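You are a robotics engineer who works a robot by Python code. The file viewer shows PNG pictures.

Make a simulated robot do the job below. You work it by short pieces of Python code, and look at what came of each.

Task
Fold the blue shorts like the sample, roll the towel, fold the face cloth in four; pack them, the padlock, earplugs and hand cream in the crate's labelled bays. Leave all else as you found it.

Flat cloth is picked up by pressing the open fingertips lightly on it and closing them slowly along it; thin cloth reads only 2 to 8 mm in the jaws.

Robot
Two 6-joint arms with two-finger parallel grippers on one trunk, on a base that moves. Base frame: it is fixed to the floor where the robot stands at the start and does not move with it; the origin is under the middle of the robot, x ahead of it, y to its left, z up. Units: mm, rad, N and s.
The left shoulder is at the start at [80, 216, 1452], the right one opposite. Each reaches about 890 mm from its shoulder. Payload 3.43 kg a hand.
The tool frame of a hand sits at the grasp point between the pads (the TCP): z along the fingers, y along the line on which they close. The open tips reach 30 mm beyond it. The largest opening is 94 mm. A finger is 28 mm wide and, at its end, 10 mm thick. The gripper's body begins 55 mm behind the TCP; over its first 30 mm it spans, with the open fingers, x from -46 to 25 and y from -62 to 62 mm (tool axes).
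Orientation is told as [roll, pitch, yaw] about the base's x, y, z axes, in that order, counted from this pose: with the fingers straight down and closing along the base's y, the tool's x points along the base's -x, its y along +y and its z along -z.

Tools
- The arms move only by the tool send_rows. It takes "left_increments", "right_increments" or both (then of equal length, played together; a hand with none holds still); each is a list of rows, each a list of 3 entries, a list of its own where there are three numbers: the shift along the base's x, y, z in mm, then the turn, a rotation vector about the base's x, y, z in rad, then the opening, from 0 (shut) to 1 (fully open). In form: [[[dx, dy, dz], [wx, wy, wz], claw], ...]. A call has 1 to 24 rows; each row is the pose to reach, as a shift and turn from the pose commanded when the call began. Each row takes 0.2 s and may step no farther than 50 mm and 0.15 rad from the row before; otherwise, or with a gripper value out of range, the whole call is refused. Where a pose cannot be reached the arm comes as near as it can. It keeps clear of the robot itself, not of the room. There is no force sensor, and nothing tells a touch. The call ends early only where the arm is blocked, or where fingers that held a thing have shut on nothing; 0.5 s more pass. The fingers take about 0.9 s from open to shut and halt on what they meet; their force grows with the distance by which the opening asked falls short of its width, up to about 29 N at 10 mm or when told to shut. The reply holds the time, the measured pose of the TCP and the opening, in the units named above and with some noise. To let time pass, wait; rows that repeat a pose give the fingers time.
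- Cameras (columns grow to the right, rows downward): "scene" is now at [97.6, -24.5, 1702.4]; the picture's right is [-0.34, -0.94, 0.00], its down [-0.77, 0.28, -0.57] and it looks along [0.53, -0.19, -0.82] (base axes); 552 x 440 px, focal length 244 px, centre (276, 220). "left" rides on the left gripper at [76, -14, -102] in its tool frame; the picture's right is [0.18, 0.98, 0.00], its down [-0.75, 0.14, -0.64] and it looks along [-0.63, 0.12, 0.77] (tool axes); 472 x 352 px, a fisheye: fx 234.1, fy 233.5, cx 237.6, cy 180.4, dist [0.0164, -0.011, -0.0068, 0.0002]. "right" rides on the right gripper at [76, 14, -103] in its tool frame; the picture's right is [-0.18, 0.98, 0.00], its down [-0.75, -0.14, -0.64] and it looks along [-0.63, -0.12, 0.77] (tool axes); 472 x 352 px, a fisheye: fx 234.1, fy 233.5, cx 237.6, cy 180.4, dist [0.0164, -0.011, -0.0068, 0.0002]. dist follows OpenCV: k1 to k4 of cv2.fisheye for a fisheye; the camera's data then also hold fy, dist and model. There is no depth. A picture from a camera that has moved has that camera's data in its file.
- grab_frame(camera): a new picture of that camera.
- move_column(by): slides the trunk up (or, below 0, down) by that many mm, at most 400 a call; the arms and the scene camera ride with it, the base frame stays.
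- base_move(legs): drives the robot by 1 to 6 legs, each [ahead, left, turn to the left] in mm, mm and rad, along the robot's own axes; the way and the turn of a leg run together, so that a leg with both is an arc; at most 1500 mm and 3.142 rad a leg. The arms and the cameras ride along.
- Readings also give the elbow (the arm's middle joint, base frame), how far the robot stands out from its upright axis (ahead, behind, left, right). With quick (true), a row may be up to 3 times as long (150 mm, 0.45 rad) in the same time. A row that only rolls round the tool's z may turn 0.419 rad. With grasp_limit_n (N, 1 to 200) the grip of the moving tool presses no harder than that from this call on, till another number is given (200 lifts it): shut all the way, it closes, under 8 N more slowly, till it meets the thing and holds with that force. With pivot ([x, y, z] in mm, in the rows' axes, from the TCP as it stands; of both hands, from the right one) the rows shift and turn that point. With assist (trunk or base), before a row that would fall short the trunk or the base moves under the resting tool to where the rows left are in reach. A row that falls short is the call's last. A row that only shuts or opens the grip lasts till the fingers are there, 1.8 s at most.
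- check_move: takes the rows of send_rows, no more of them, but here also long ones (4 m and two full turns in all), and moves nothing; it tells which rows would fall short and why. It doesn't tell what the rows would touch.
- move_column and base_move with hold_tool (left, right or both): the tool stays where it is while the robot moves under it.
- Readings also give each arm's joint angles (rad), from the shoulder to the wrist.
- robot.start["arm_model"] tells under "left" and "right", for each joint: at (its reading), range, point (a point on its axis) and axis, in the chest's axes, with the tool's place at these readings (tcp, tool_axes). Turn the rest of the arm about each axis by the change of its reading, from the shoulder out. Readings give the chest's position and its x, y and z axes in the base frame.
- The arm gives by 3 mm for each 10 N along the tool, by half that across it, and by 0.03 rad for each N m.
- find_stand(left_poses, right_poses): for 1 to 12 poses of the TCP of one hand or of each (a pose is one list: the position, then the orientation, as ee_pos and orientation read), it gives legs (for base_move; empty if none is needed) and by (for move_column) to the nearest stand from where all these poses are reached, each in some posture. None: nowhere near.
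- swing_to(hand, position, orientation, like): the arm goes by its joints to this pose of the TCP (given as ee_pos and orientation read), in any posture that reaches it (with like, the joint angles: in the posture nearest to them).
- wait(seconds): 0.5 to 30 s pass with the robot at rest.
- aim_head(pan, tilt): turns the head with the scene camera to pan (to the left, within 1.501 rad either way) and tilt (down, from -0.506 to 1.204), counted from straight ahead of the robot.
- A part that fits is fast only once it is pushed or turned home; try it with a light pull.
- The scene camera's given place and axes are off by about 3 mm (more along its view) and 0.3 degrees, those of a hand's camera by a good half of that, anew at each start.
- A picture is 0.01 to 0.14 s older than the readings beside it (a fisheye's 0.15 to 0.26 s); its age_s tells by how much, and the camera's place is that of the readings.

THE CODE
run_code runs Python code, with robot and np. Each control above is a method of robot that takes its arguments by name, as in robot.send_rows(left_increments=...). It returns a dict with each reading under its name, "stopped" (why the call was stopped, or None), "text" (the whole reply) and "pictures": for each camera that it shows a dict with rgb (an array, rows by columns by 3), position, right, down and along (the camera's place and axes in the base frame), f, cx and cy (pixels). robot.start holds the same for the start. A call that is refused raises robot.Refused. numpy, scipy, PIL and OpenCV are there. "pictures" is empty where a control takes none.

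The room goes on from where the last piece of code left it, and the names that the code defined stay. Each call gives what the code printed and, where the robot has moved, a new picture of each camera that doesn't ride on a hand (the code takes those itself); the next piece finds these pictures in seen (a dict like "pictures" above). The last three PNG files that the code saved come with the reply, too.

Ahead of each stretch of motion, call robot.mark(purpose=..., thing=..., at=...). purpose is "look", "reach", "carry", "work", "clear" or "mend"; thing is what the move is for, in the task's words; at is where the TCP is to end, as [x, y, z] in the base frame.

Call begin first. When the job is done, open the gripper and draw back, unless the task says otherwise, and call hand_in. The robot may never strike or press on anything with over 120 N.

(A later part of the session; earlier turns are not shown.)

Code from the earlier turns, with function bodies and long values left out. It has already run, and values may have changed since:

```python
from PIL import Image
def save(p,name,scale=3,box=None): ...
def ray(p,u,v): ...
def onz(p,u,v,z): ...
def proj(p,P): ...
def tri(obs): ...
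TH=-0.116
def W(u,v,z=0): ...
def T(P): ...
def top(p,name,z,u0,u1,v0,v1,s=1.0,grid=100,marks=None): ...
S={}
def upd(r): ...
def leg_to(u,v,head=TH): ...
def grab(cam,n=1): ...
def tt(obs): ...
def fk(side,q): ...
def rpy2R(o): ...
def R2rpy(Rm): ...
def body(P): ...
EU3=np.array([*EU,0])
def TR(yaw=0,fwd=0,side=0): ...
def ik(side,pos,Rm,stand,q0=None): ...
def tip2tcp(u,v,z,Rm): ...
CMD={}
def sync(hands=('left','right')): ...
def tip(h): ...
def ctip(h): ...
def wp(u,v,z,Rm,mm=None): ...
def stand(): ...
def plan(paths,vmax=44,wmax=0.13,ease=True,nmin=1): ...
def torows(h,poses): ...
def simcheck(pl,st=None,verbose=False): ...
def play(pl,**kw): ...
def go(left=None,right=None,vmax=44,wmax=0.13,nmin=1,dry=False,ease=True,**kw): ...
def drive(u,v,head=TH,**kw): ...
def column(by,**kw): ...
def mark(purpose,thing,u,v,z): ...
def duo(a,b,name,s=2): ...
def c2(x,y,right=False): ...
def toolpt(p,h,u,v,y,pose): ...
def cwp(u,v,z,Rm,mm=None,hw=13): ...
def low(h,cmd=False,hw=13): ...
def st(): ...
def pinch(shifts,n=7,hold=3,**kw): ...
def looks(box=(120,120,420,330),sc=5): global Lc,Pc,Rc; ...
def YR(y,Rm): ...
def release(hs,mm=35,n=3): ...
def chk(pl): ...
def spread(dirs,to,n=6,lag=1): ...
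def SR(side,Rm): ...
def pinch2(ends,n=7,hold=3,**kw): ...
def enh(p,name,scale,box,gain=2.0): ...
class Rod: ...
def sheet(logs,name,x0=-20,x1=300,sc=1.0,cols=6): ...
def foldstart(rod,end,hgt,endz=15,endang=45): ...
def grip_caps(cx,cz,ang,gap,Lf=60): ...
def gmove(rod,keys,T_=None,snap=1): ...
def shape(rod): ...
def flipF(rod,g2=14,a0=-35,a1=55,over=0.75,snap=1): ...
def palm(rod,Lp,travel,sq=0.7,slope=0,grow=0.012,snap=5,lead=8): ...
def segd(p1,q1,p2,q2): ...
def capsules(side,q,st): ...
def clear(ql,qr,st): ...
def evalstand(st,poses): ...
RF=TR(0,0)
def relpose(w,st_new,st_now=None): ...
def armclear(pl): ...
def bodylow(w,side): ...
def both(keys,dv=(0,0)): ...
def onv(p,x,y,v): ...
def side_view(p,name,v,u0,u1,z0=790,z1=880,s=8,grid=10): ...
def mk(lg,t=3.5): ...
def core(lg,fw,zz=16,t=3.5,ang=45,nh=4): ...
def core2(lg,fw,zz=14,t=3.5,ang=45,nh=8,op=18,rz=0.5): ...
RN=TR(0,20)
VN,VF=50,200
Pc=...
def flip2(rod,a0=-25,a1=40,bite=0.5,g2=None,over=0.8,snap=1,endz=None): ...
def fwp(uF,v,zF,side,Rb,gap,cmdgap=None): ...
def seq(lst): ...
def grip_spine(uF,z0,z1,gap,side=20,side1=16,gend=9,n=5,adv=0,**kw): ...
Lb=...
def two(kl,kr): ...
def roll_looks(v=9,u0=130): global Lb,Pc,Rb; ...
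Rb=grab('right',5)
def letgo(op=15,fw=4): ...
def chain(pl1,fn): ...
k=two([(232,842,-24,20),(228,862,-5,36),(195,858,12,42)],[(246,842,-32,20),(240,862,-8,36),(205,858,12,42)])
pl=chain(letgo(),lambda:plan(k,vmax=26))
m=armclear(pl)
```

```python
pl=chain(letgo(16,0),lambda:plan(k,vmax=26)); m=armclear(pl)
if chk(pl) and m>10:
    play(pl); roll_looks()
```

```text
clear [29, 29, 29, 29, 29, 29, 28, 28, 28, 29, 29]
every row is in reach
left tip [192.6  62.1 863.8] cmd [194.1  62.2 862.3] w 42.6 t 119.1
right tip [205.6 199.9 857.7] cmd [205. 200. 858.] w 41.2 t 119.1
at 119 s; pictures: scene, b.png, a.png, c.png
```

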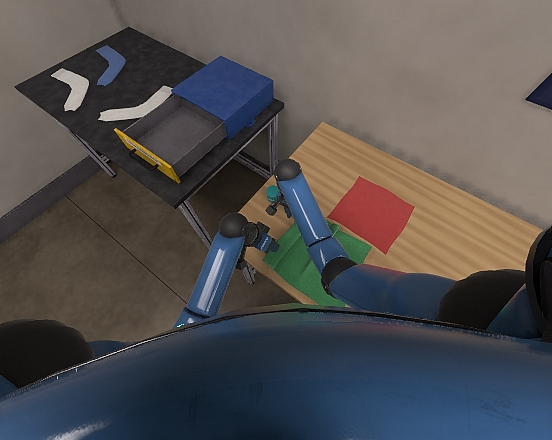

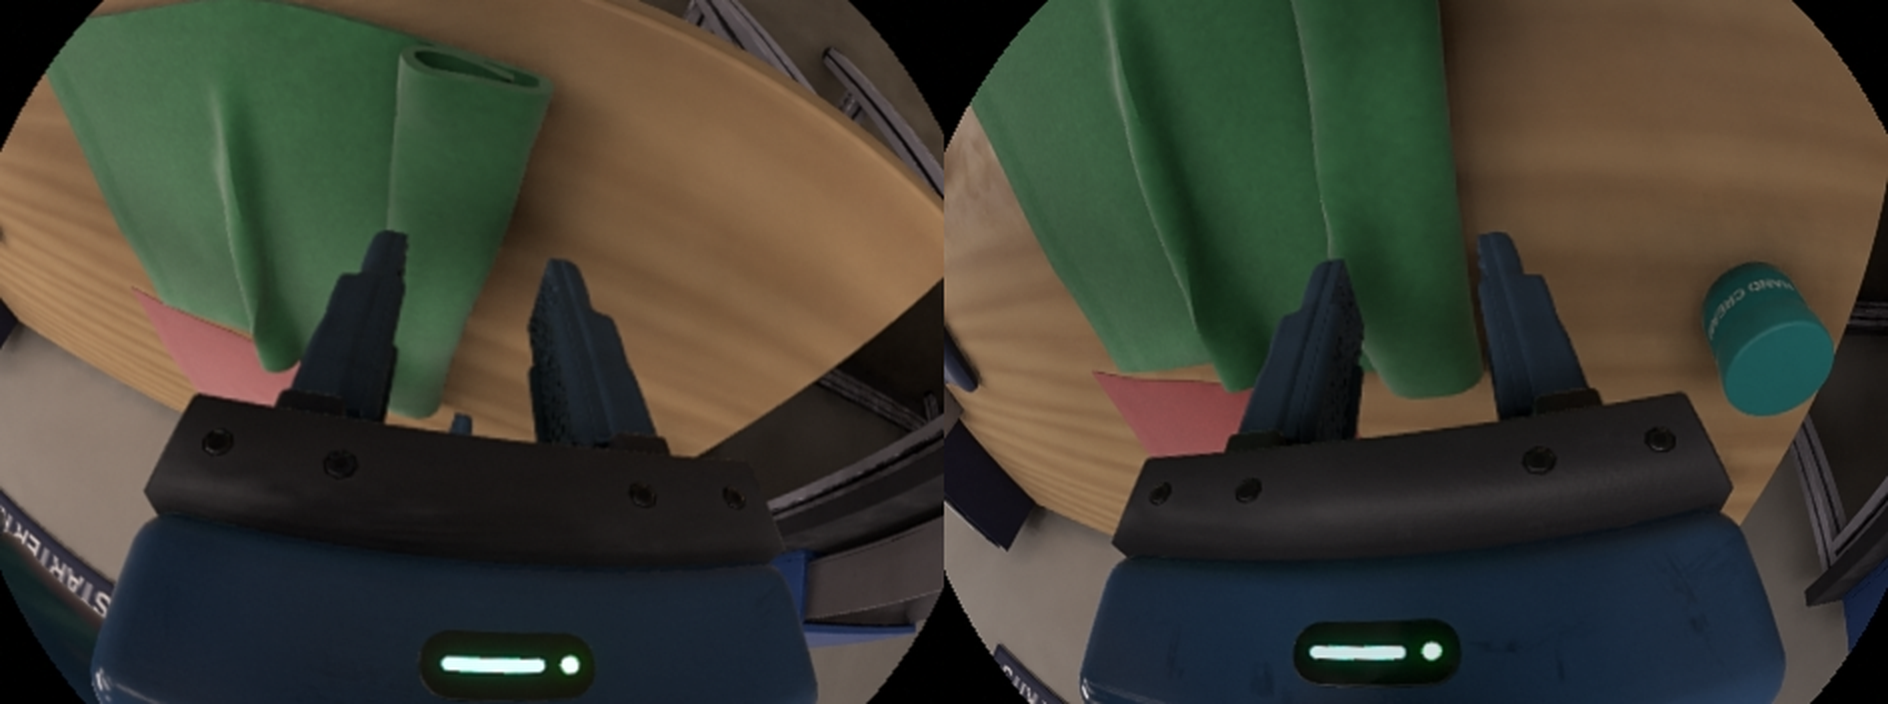

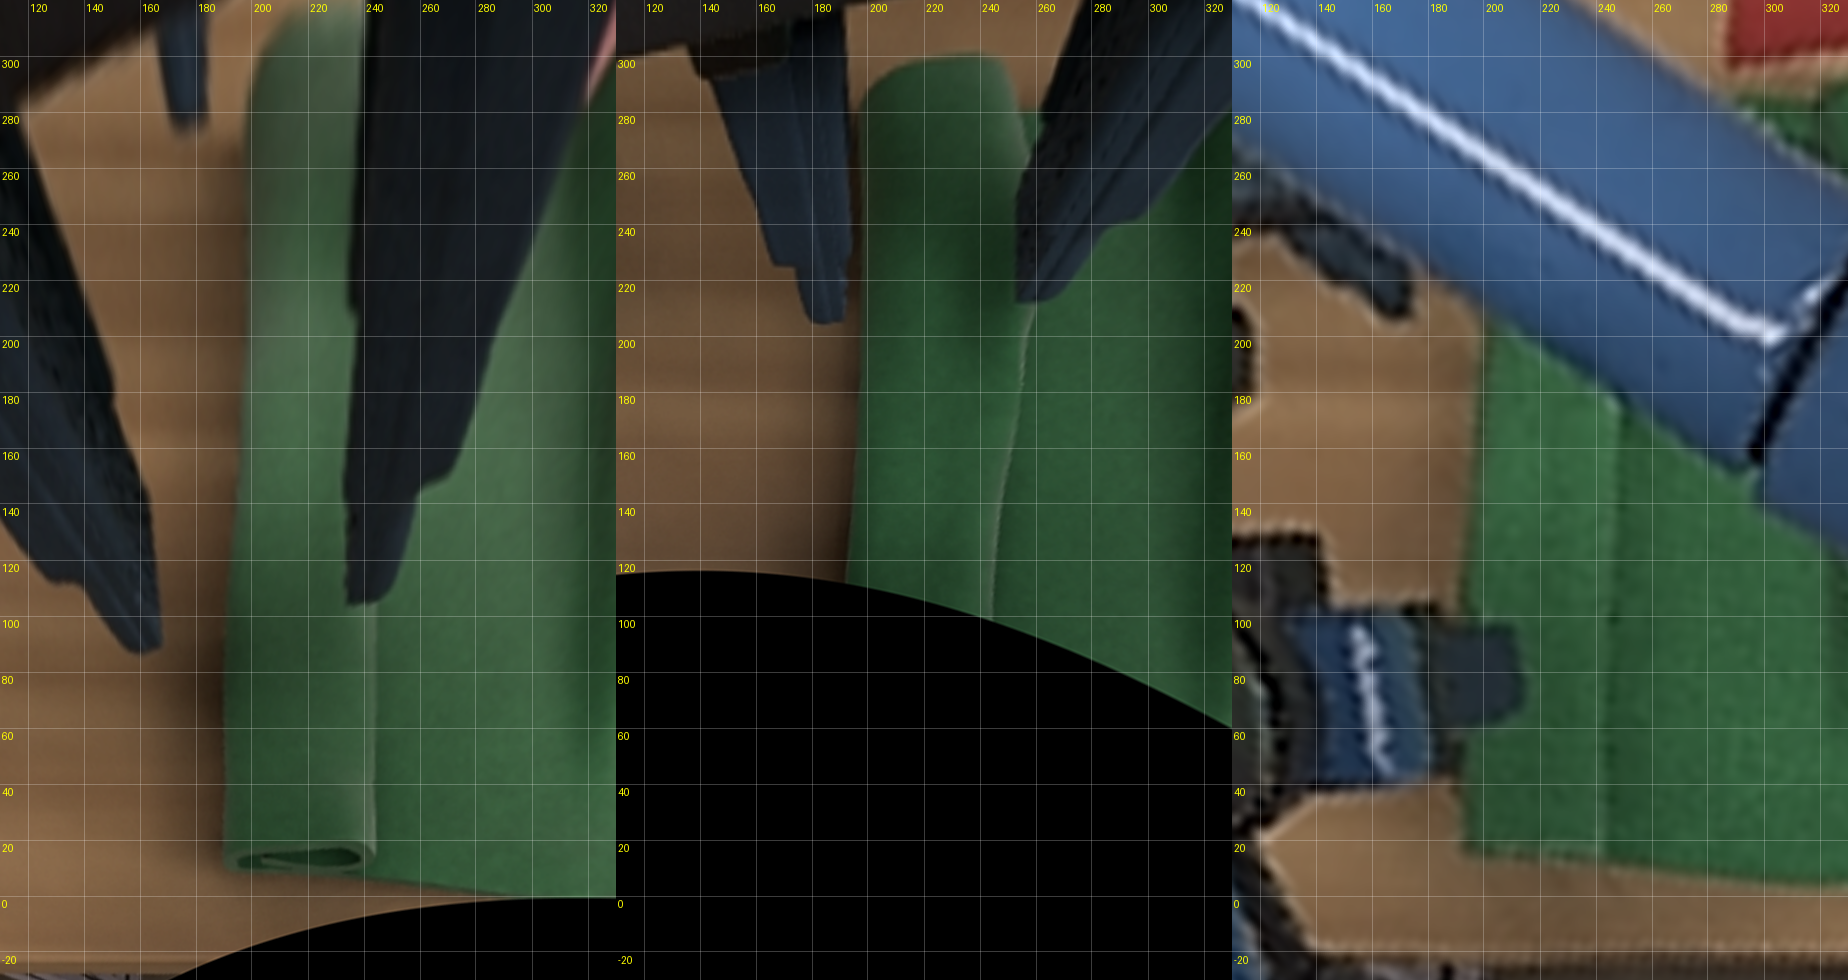

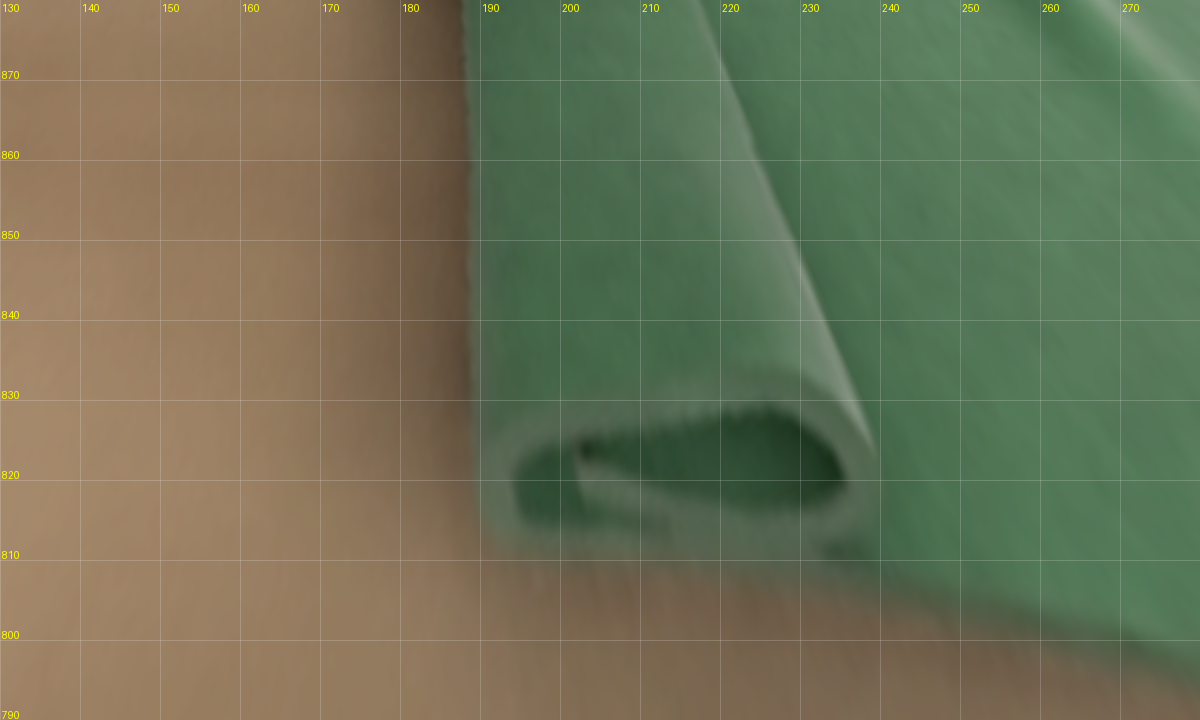

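```python
def evalposes(st_,kl,kr):
    ql=S['left_joint angles'];qr=S['right_joint angles'];out=[]
    for a,b in zip(kl,kr):
        wl=cwp(a[0],VN,a[1],SR(a[2],RN));wr=cwp(b[0],VF,b[1],SR(b[2],RF))
        ql,el,_=ik('left',wl[0],wl[1],st_,ql);qr,er,_=ik('right',wr[0],wr[1],st_,qr)
        out.append((round(el),round(er),round(clear(ql,qr,st_)),'J1L %.2f elbR %.2f pitchR %.2f'%(ql[0],qr[3],qr[5])))
    return out
s0=stand()
for du,dh in ((80,0),(110,0),(110,0.12),(140,0.2)):
    print(du,dh)
    for o in evalposes((s0[0]+du,s0[1],s0[2]+dh,s0[3]),[(202,810,20),(212,812,16),(286,826,-32),(350,828,-28)],[(210,810,20),(196,812,12),(272,826,-40),(340,828,-40)]): print('  ',o)
```

```text
80 0
   (0, 0, 29, 'J1L -0.19 elbR 0.69 pitchR -1.67')
   (0, 0, 30, 'J1L -0.25 elbR 0.89 pitchR -1.65')
   (0, 0, 31, 'J1L -1.03 elbR 1.71 pitchR -1.16')
   (0, 0, 30, 'J1L -1.17 elbR 1.82 pitchR -1.26')
110 0
   (0, 3, 28, 'J1L -0.13 elbR 0.22 pitchR -1.44')
   (0, 0, 30, 'J1L -0.18 elbR 0.64 pitchR -1.54')
   (0, 0, 31, 'J1L -0.94 elbR 1.66 pitchR -1.12')
   (0, 0, 30, 'J1L -1.09 elbR 1.78 pitchR -1.22')
110 0.12
   (0, 0, 29, 'J1L -0.26 elbR 0.69 pitchR -1.68')
   (0, 0, 30, 'J1L -0.31 elbR 0.89 pitchR -1.66')
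   (0, 0, 31, 'J1L -1.01 elbR 1.73 pitchR -1.14')
   (0, 0, 30, 'J1L -1.15 elbR 1.84 pitchR -1.24')
140 0.2
   (0, 0, 29, 'J1L -0.28 elbR 0.58 pitchR -1.63')
   (0, 0, 30, 'J1L -0.33 elbR 0.82 pitchR -1.63')
   (0, 0, 31, 'J1L -0.97 elbR 1.71 pitchR -1.12')
   (0, 0, 30, 'J1L -1.11 elbR 1.83 pitchR -1.21')
at 119 s; pictures: none, as the robot has not moved
```

```python
mark('reach','towel: rear of the roll',205,130,840)
drive(s0[0]+85,-240,TH+s0[2],hold_tool='both')
st()
uF={'left':219,'right':227}
pl=go(left=[fwp(uF['left']-3,VN,836,18,RN,38),fwp(uF['left'],VN,816.5,20,RN,38)],right=[fwp(uF['right']-3,VF,836,18,RF,38),fwp(uF['right'],VF,816.5,20,RF,38)],vmax=20,dry=True); m=armclear(pl)
if chk(pl) and m>10:
    play(pl); st(); La=grab('left');Ra=grab('right');duo(La,Ra,'a.png')
    grip_spine(uF,816.5,812,38,side1=18,gend=12)
    st(); Lb=grab('left');Rb=grab('right');duo(Lb,Rb,'b.png')
```

```text
base None [ 5.30066e+02 -2.39359e+02  7.47000e-01  1.39620e+03] t 121.5
left low [192.9  48.5 859.5] cmd [192.9  48.5 859.5] w 42.6 q [-0.223, -0.007, 0.0, 1.838, 0.356, -1.613, -0.421]
right low [204.3 198.6 858.3] cmd [204.3 198.6 858.3] w 41.2 q [-0.379, 0.527, 0.0, 1.121, -0.098, -1.833, 1.101]
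left rows 4 ik err [0, 0, 0, 0] min elbow z 1034 max dq 0.07 end q [-0.19  0.02  0.    1.62  0.47 -1.52 -0.49]
right rows 4 ik err [0, 0, 0, 0] min elbow z 1108 max dq 0.16 end q [-0.39  0.67  0.    0.68 -0.14 -1.67  1.15]
clear [29, 29, 29, 29]
every row is in reach
left tip [200.3  62.  814.8] cmd [199.6  62.2 814.2] w 37.6 t 122.7
right tip [209.7 199.1 810.8] cmd [209.1 200.  810. ] w 38.3 t 122.7
left low [201.8  49.8 810.7] cmd [201.1  50.  810. ] w 37.6 q [-0.178, 0.019, 0.0, 1.628, 0.473, -1.522, -0.489]
right low [209.7 199.1 810.8] cmd [209.1 200.  810. ] w 38.3 q [-0.398, 0.681, 0.0, 0.667, -0.145, -1.665, 1.147]
left tip [212.   61.9 815.1] cmd [211.9  62.2 814.4] w 7.6 t 124.2
right tip [221.6 199.5 810.8] cmd [221.3 200.  810.1] w 5.9 t 124.2
left low [213.4  49.7 810.8] cmd [213.3  50.  810.1] w 7.6 q [-0.225, -0.01, 0.0, 1.67, 0.436, -1.494, -0.454]
right low [221.6 199.5 810.8] cmd [221.3 200.  810.1] w 5.9 q [-0.38, 0.59, 0.0, 0.838, -0.134, -1.716, 1.119]
at 124 s; pictures: scene, a.png, b.png
```

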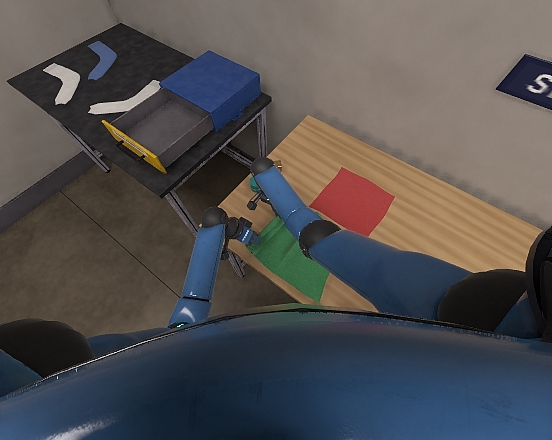

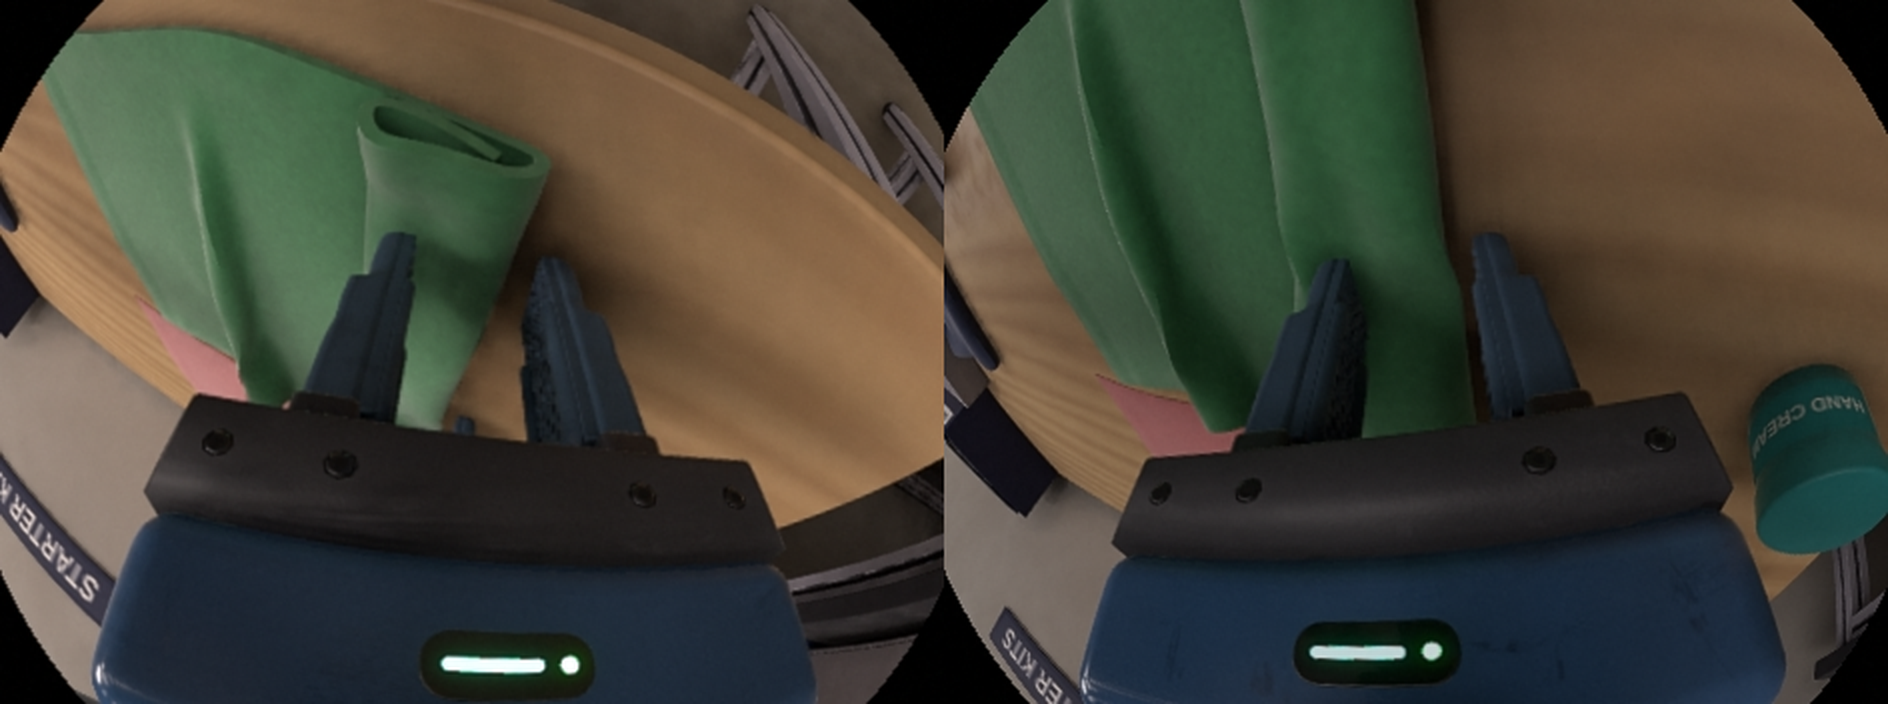

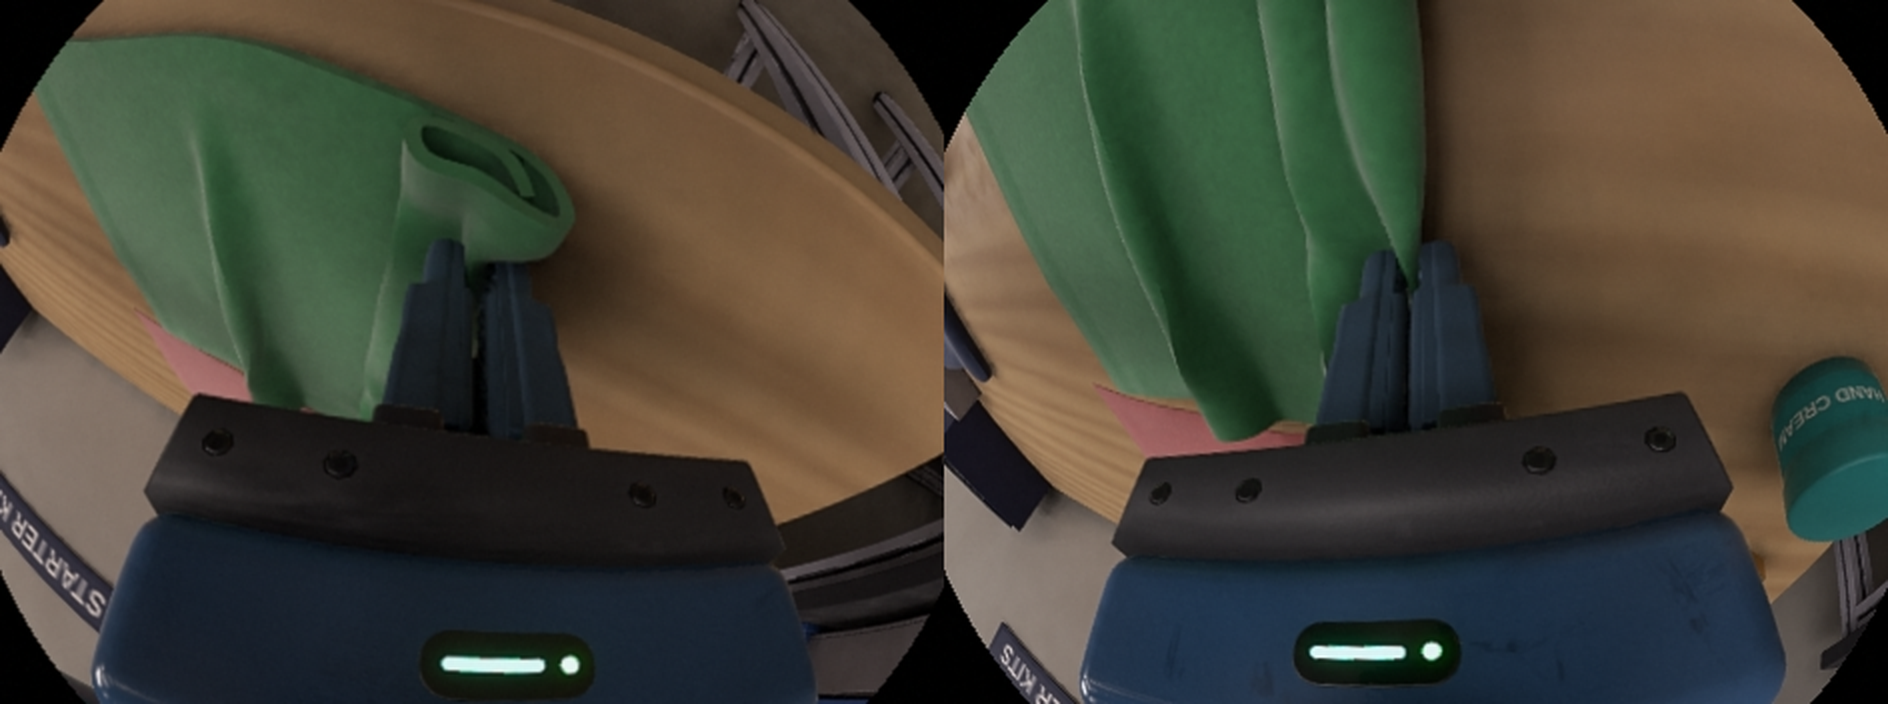

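```python
mark('work','towel: roll',280,130,850)
k=two([(213,817,14),(224,838,2),(252,848,-15),(285,827,-31)],[(196,817,13),(205,838,1),(234,848,-19),(268,827,-40)])
pl=go(**k,vmax=22,dry=True); m=armclear(pl)
if chk(pl) and m>10:
    play(pl); roll_looks(5,200)
```

```text
left rows 10 ik err [0, 0, 0, 0, 0, 0, 0, 0, 0, 0] min elbow z 1032 max dq 0.14 end q [-1.01 -0.1   0.    1.75 -0.6  -1.43  0.18]
right rows 10 ik err [0, 0, 0, 0, 0, 0, 0, 0, 0, 0] min elbow z 1032 max dq 0.25 end q [ 0.   -0.1   0.    1.71  0.54 -1.15  0.63]
clear [31, 33, 34, 35, 34, 33, 32, 32, 31, 31]
every row is in reach
left tip [288.   63.2 832.1] cmd [287.3  62.2 830.8] w 6.3 t 126.8
right tip [268.4 199.3 827.8] cmd [268. 200. 827.] w 5.0 t 126.8
at 127 s; pictures: scene, b.png, a.png, c.png
```

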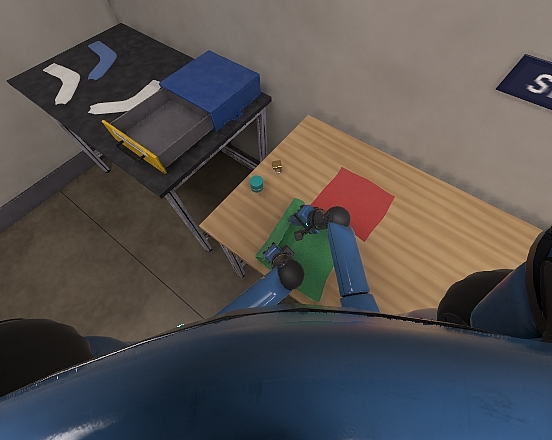

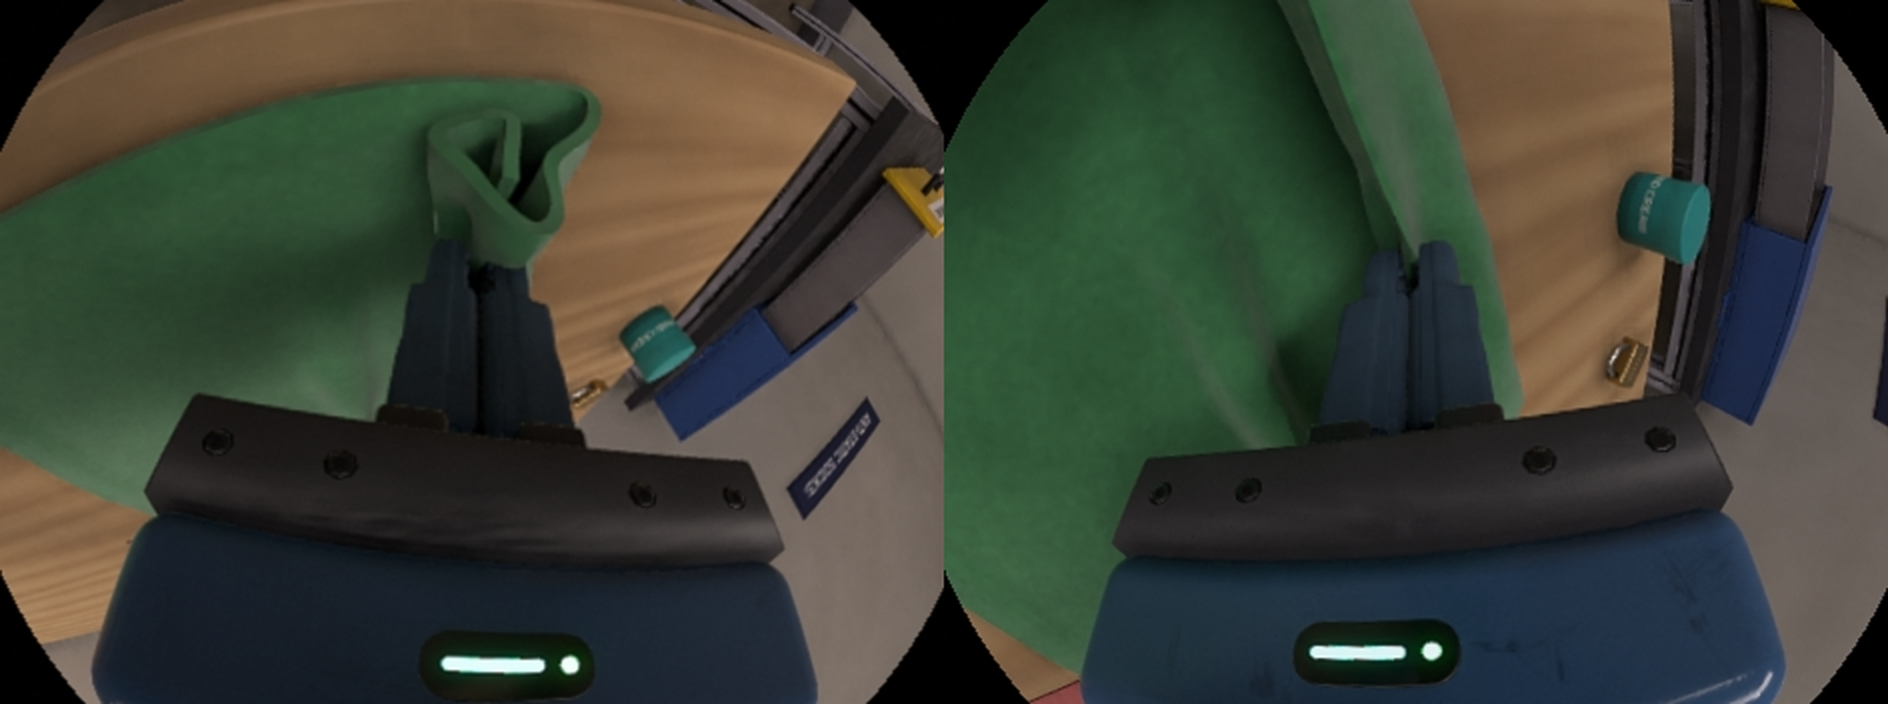

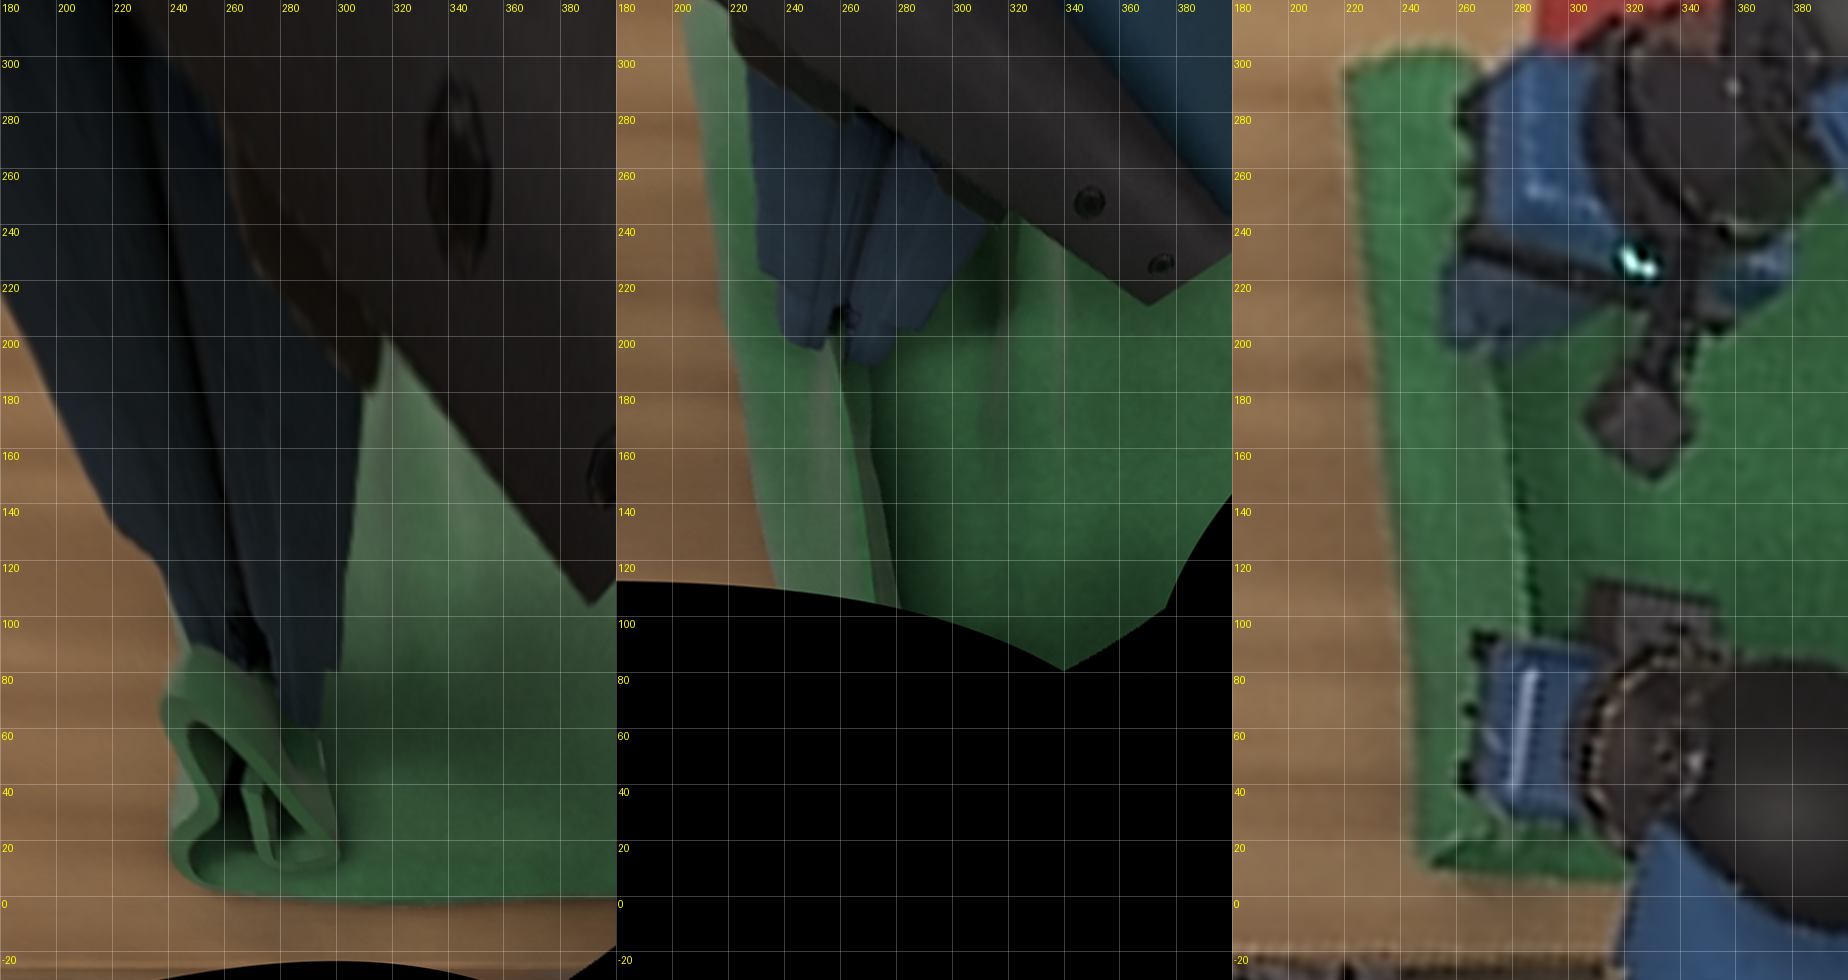

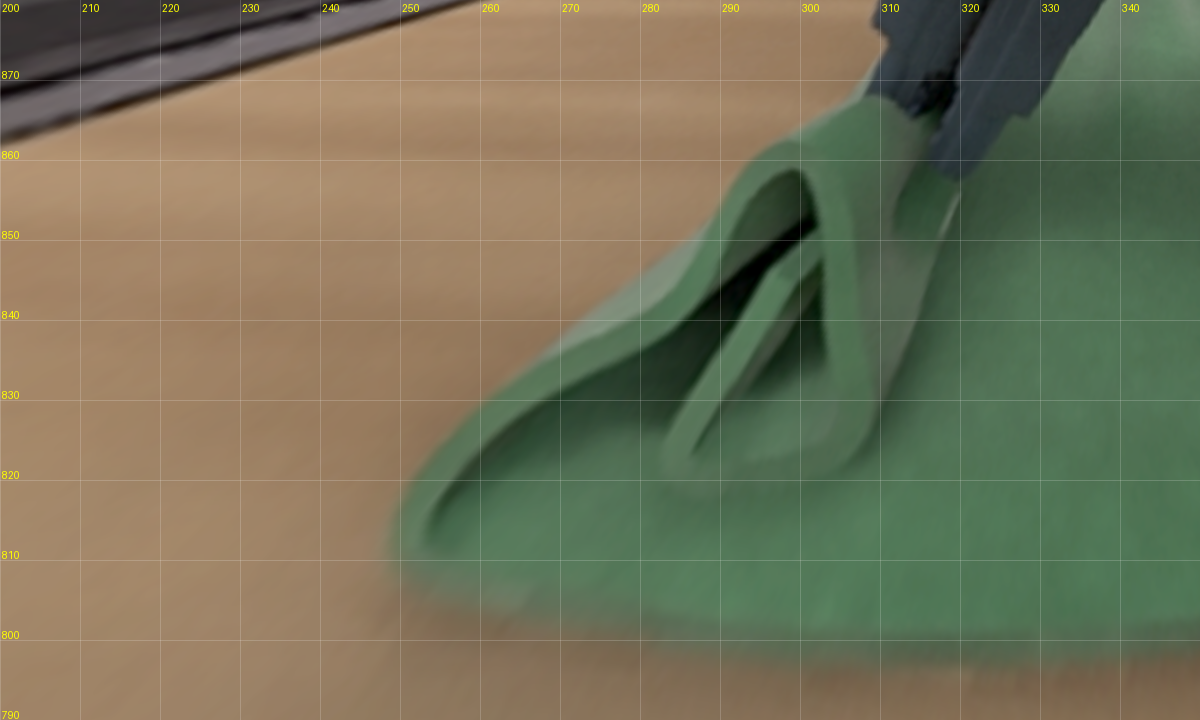

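```python
VN,VF=41,192
k=two([(278,838,-30),(257,836,-30),(257,823,-30),(270,822,-31),(285,820,-32)],[(262,837,-38),(243,835,-38),(243,823,-38),(256,822,-41),(270,820,-44)])
pl=go(**k,vmax=14,dry=True); m=armclear(pl)
if chk(pl) and m>10:
    play(pl); roll_looks(3,200)
```

```text
left rows 7 ik err [0, 0, 0, 0, 0, 0, 0] min elbow z 1032 max dq 0.05 end q [-1.03 -0.12  0.    1.74 -0.62 -1.42  0.21]
right rows 7 ik err [0, 0, 0, 0, 0, 0, 0] min elbow z 1032 max dq 0.08 end q [ 0.02 -0.14  0.    1.69  0.63 -1.08  0.56]
clear [32, 32, 32, 31, 31, 31, 32]
every row is in reach
left tip [287.6  54.  825.5] cmd [287.4  53.2 823.8] w 6.3 t 128.8
right tip [270.7 190.7 820.7] cmd [270. 192. 820.] w 5.0 t 128.8
at 129 s; pictures: scene, b.png, a.png, c.png
```

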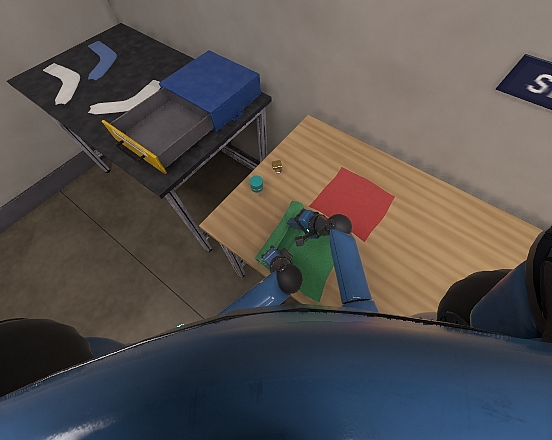

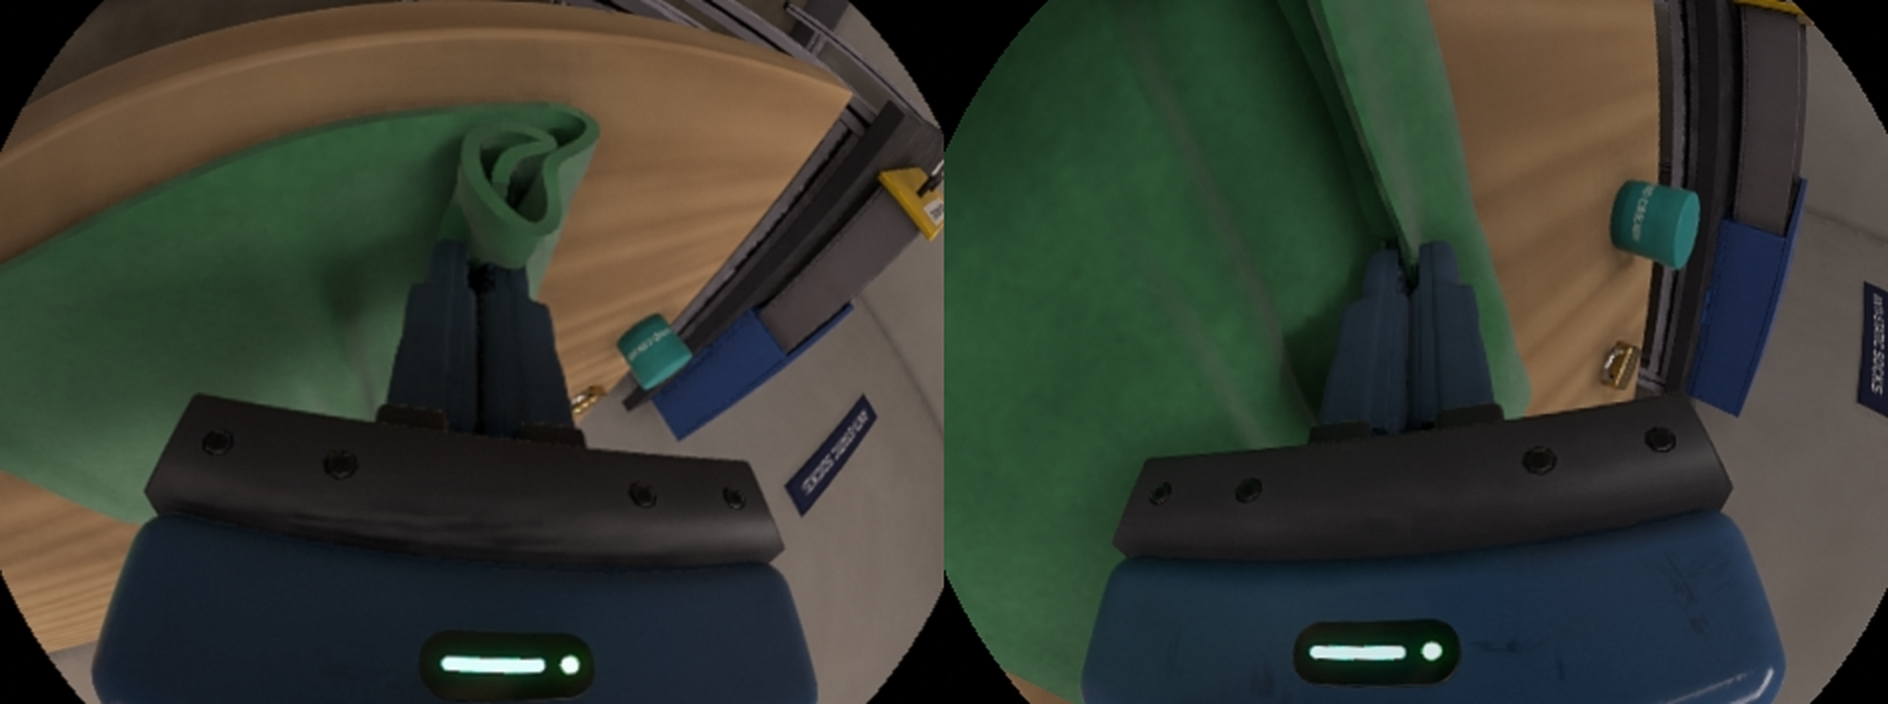

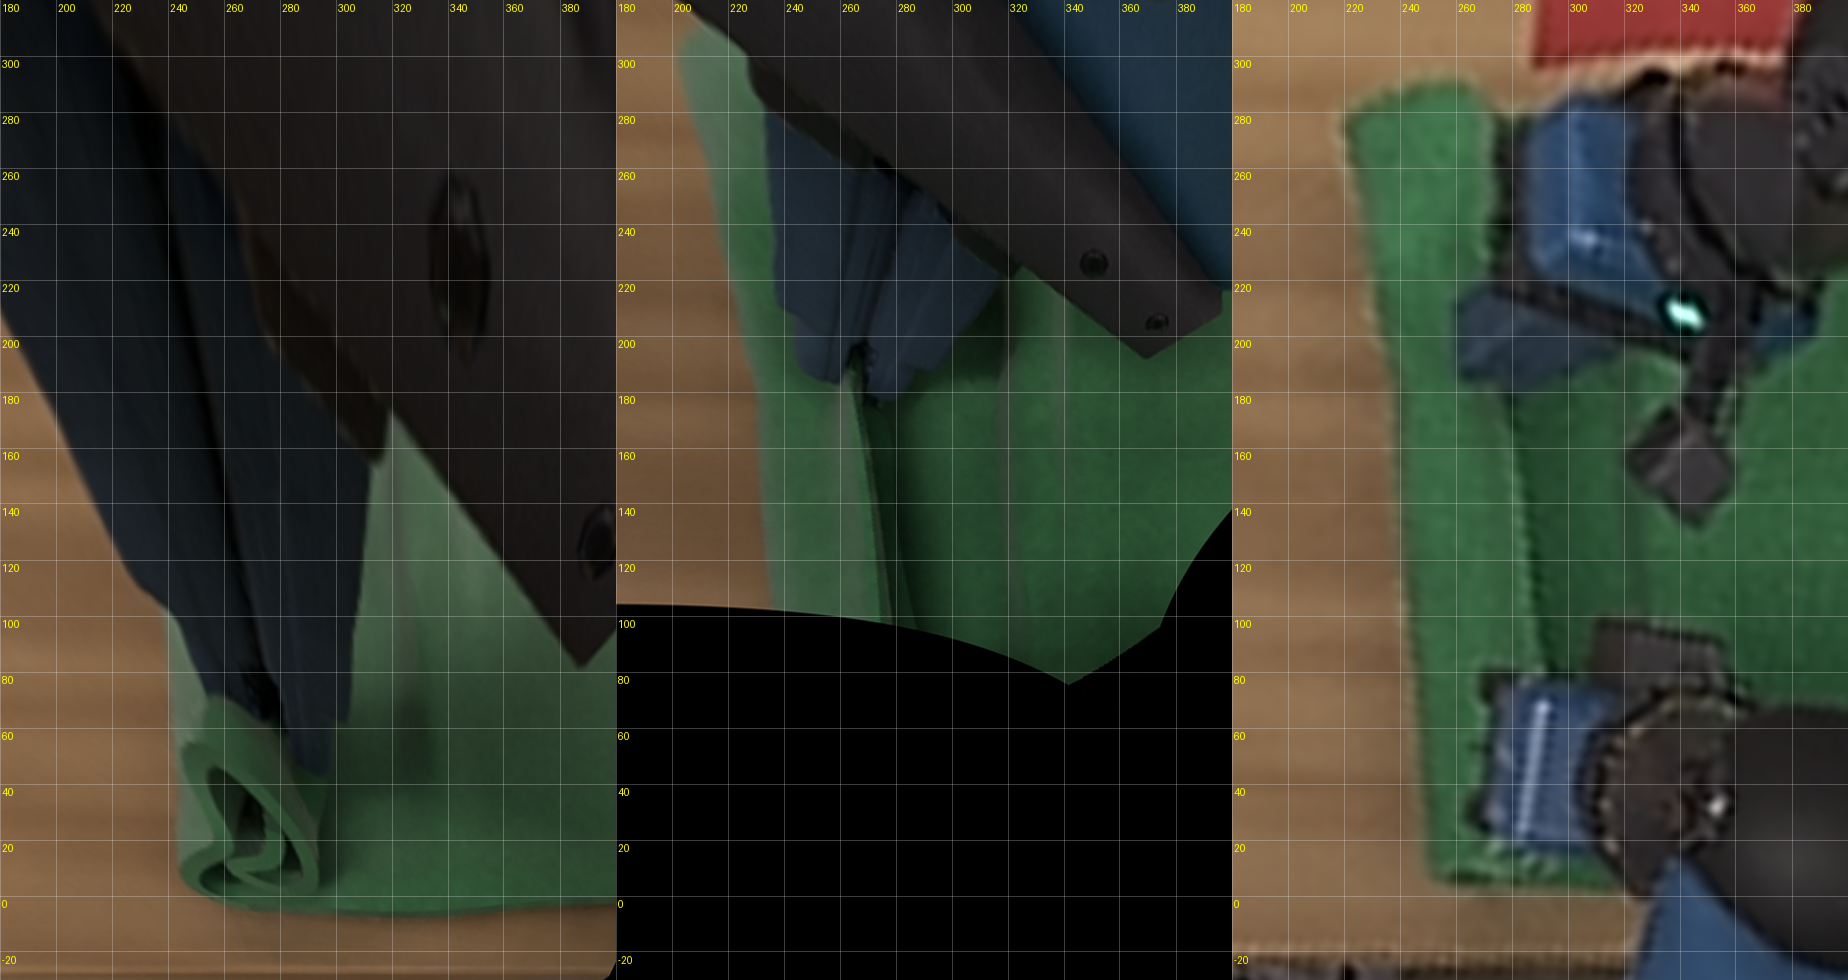

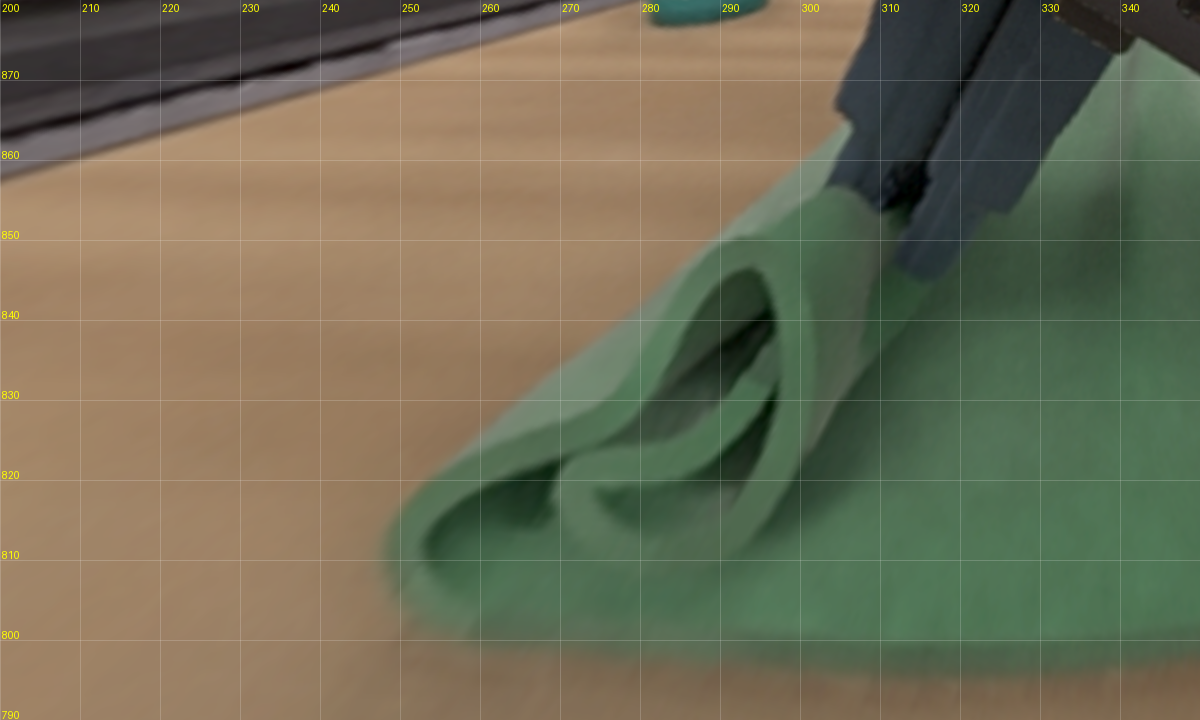

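```python
import inspect
st()
```

```text
left low [285.2  41.8 821.6] cmd [285.  41. 820.] w 6.3 q [-1.023, -0.126, 0.0, 1.751, -0.62, -1.417, 0.211]
right low [270.7 190.7 820.7] cmd [270. 192. 820.] w 5.0 q [0.01, -0.14, 0.0, 1.693, 0.632, -1.073, 0.56]
at 129 s; pictures: none, as the robot has not moved
```

```python
roll_looks(0,220)
```

```text
at 129 s; pictures: b.png, a.png, c.png
```

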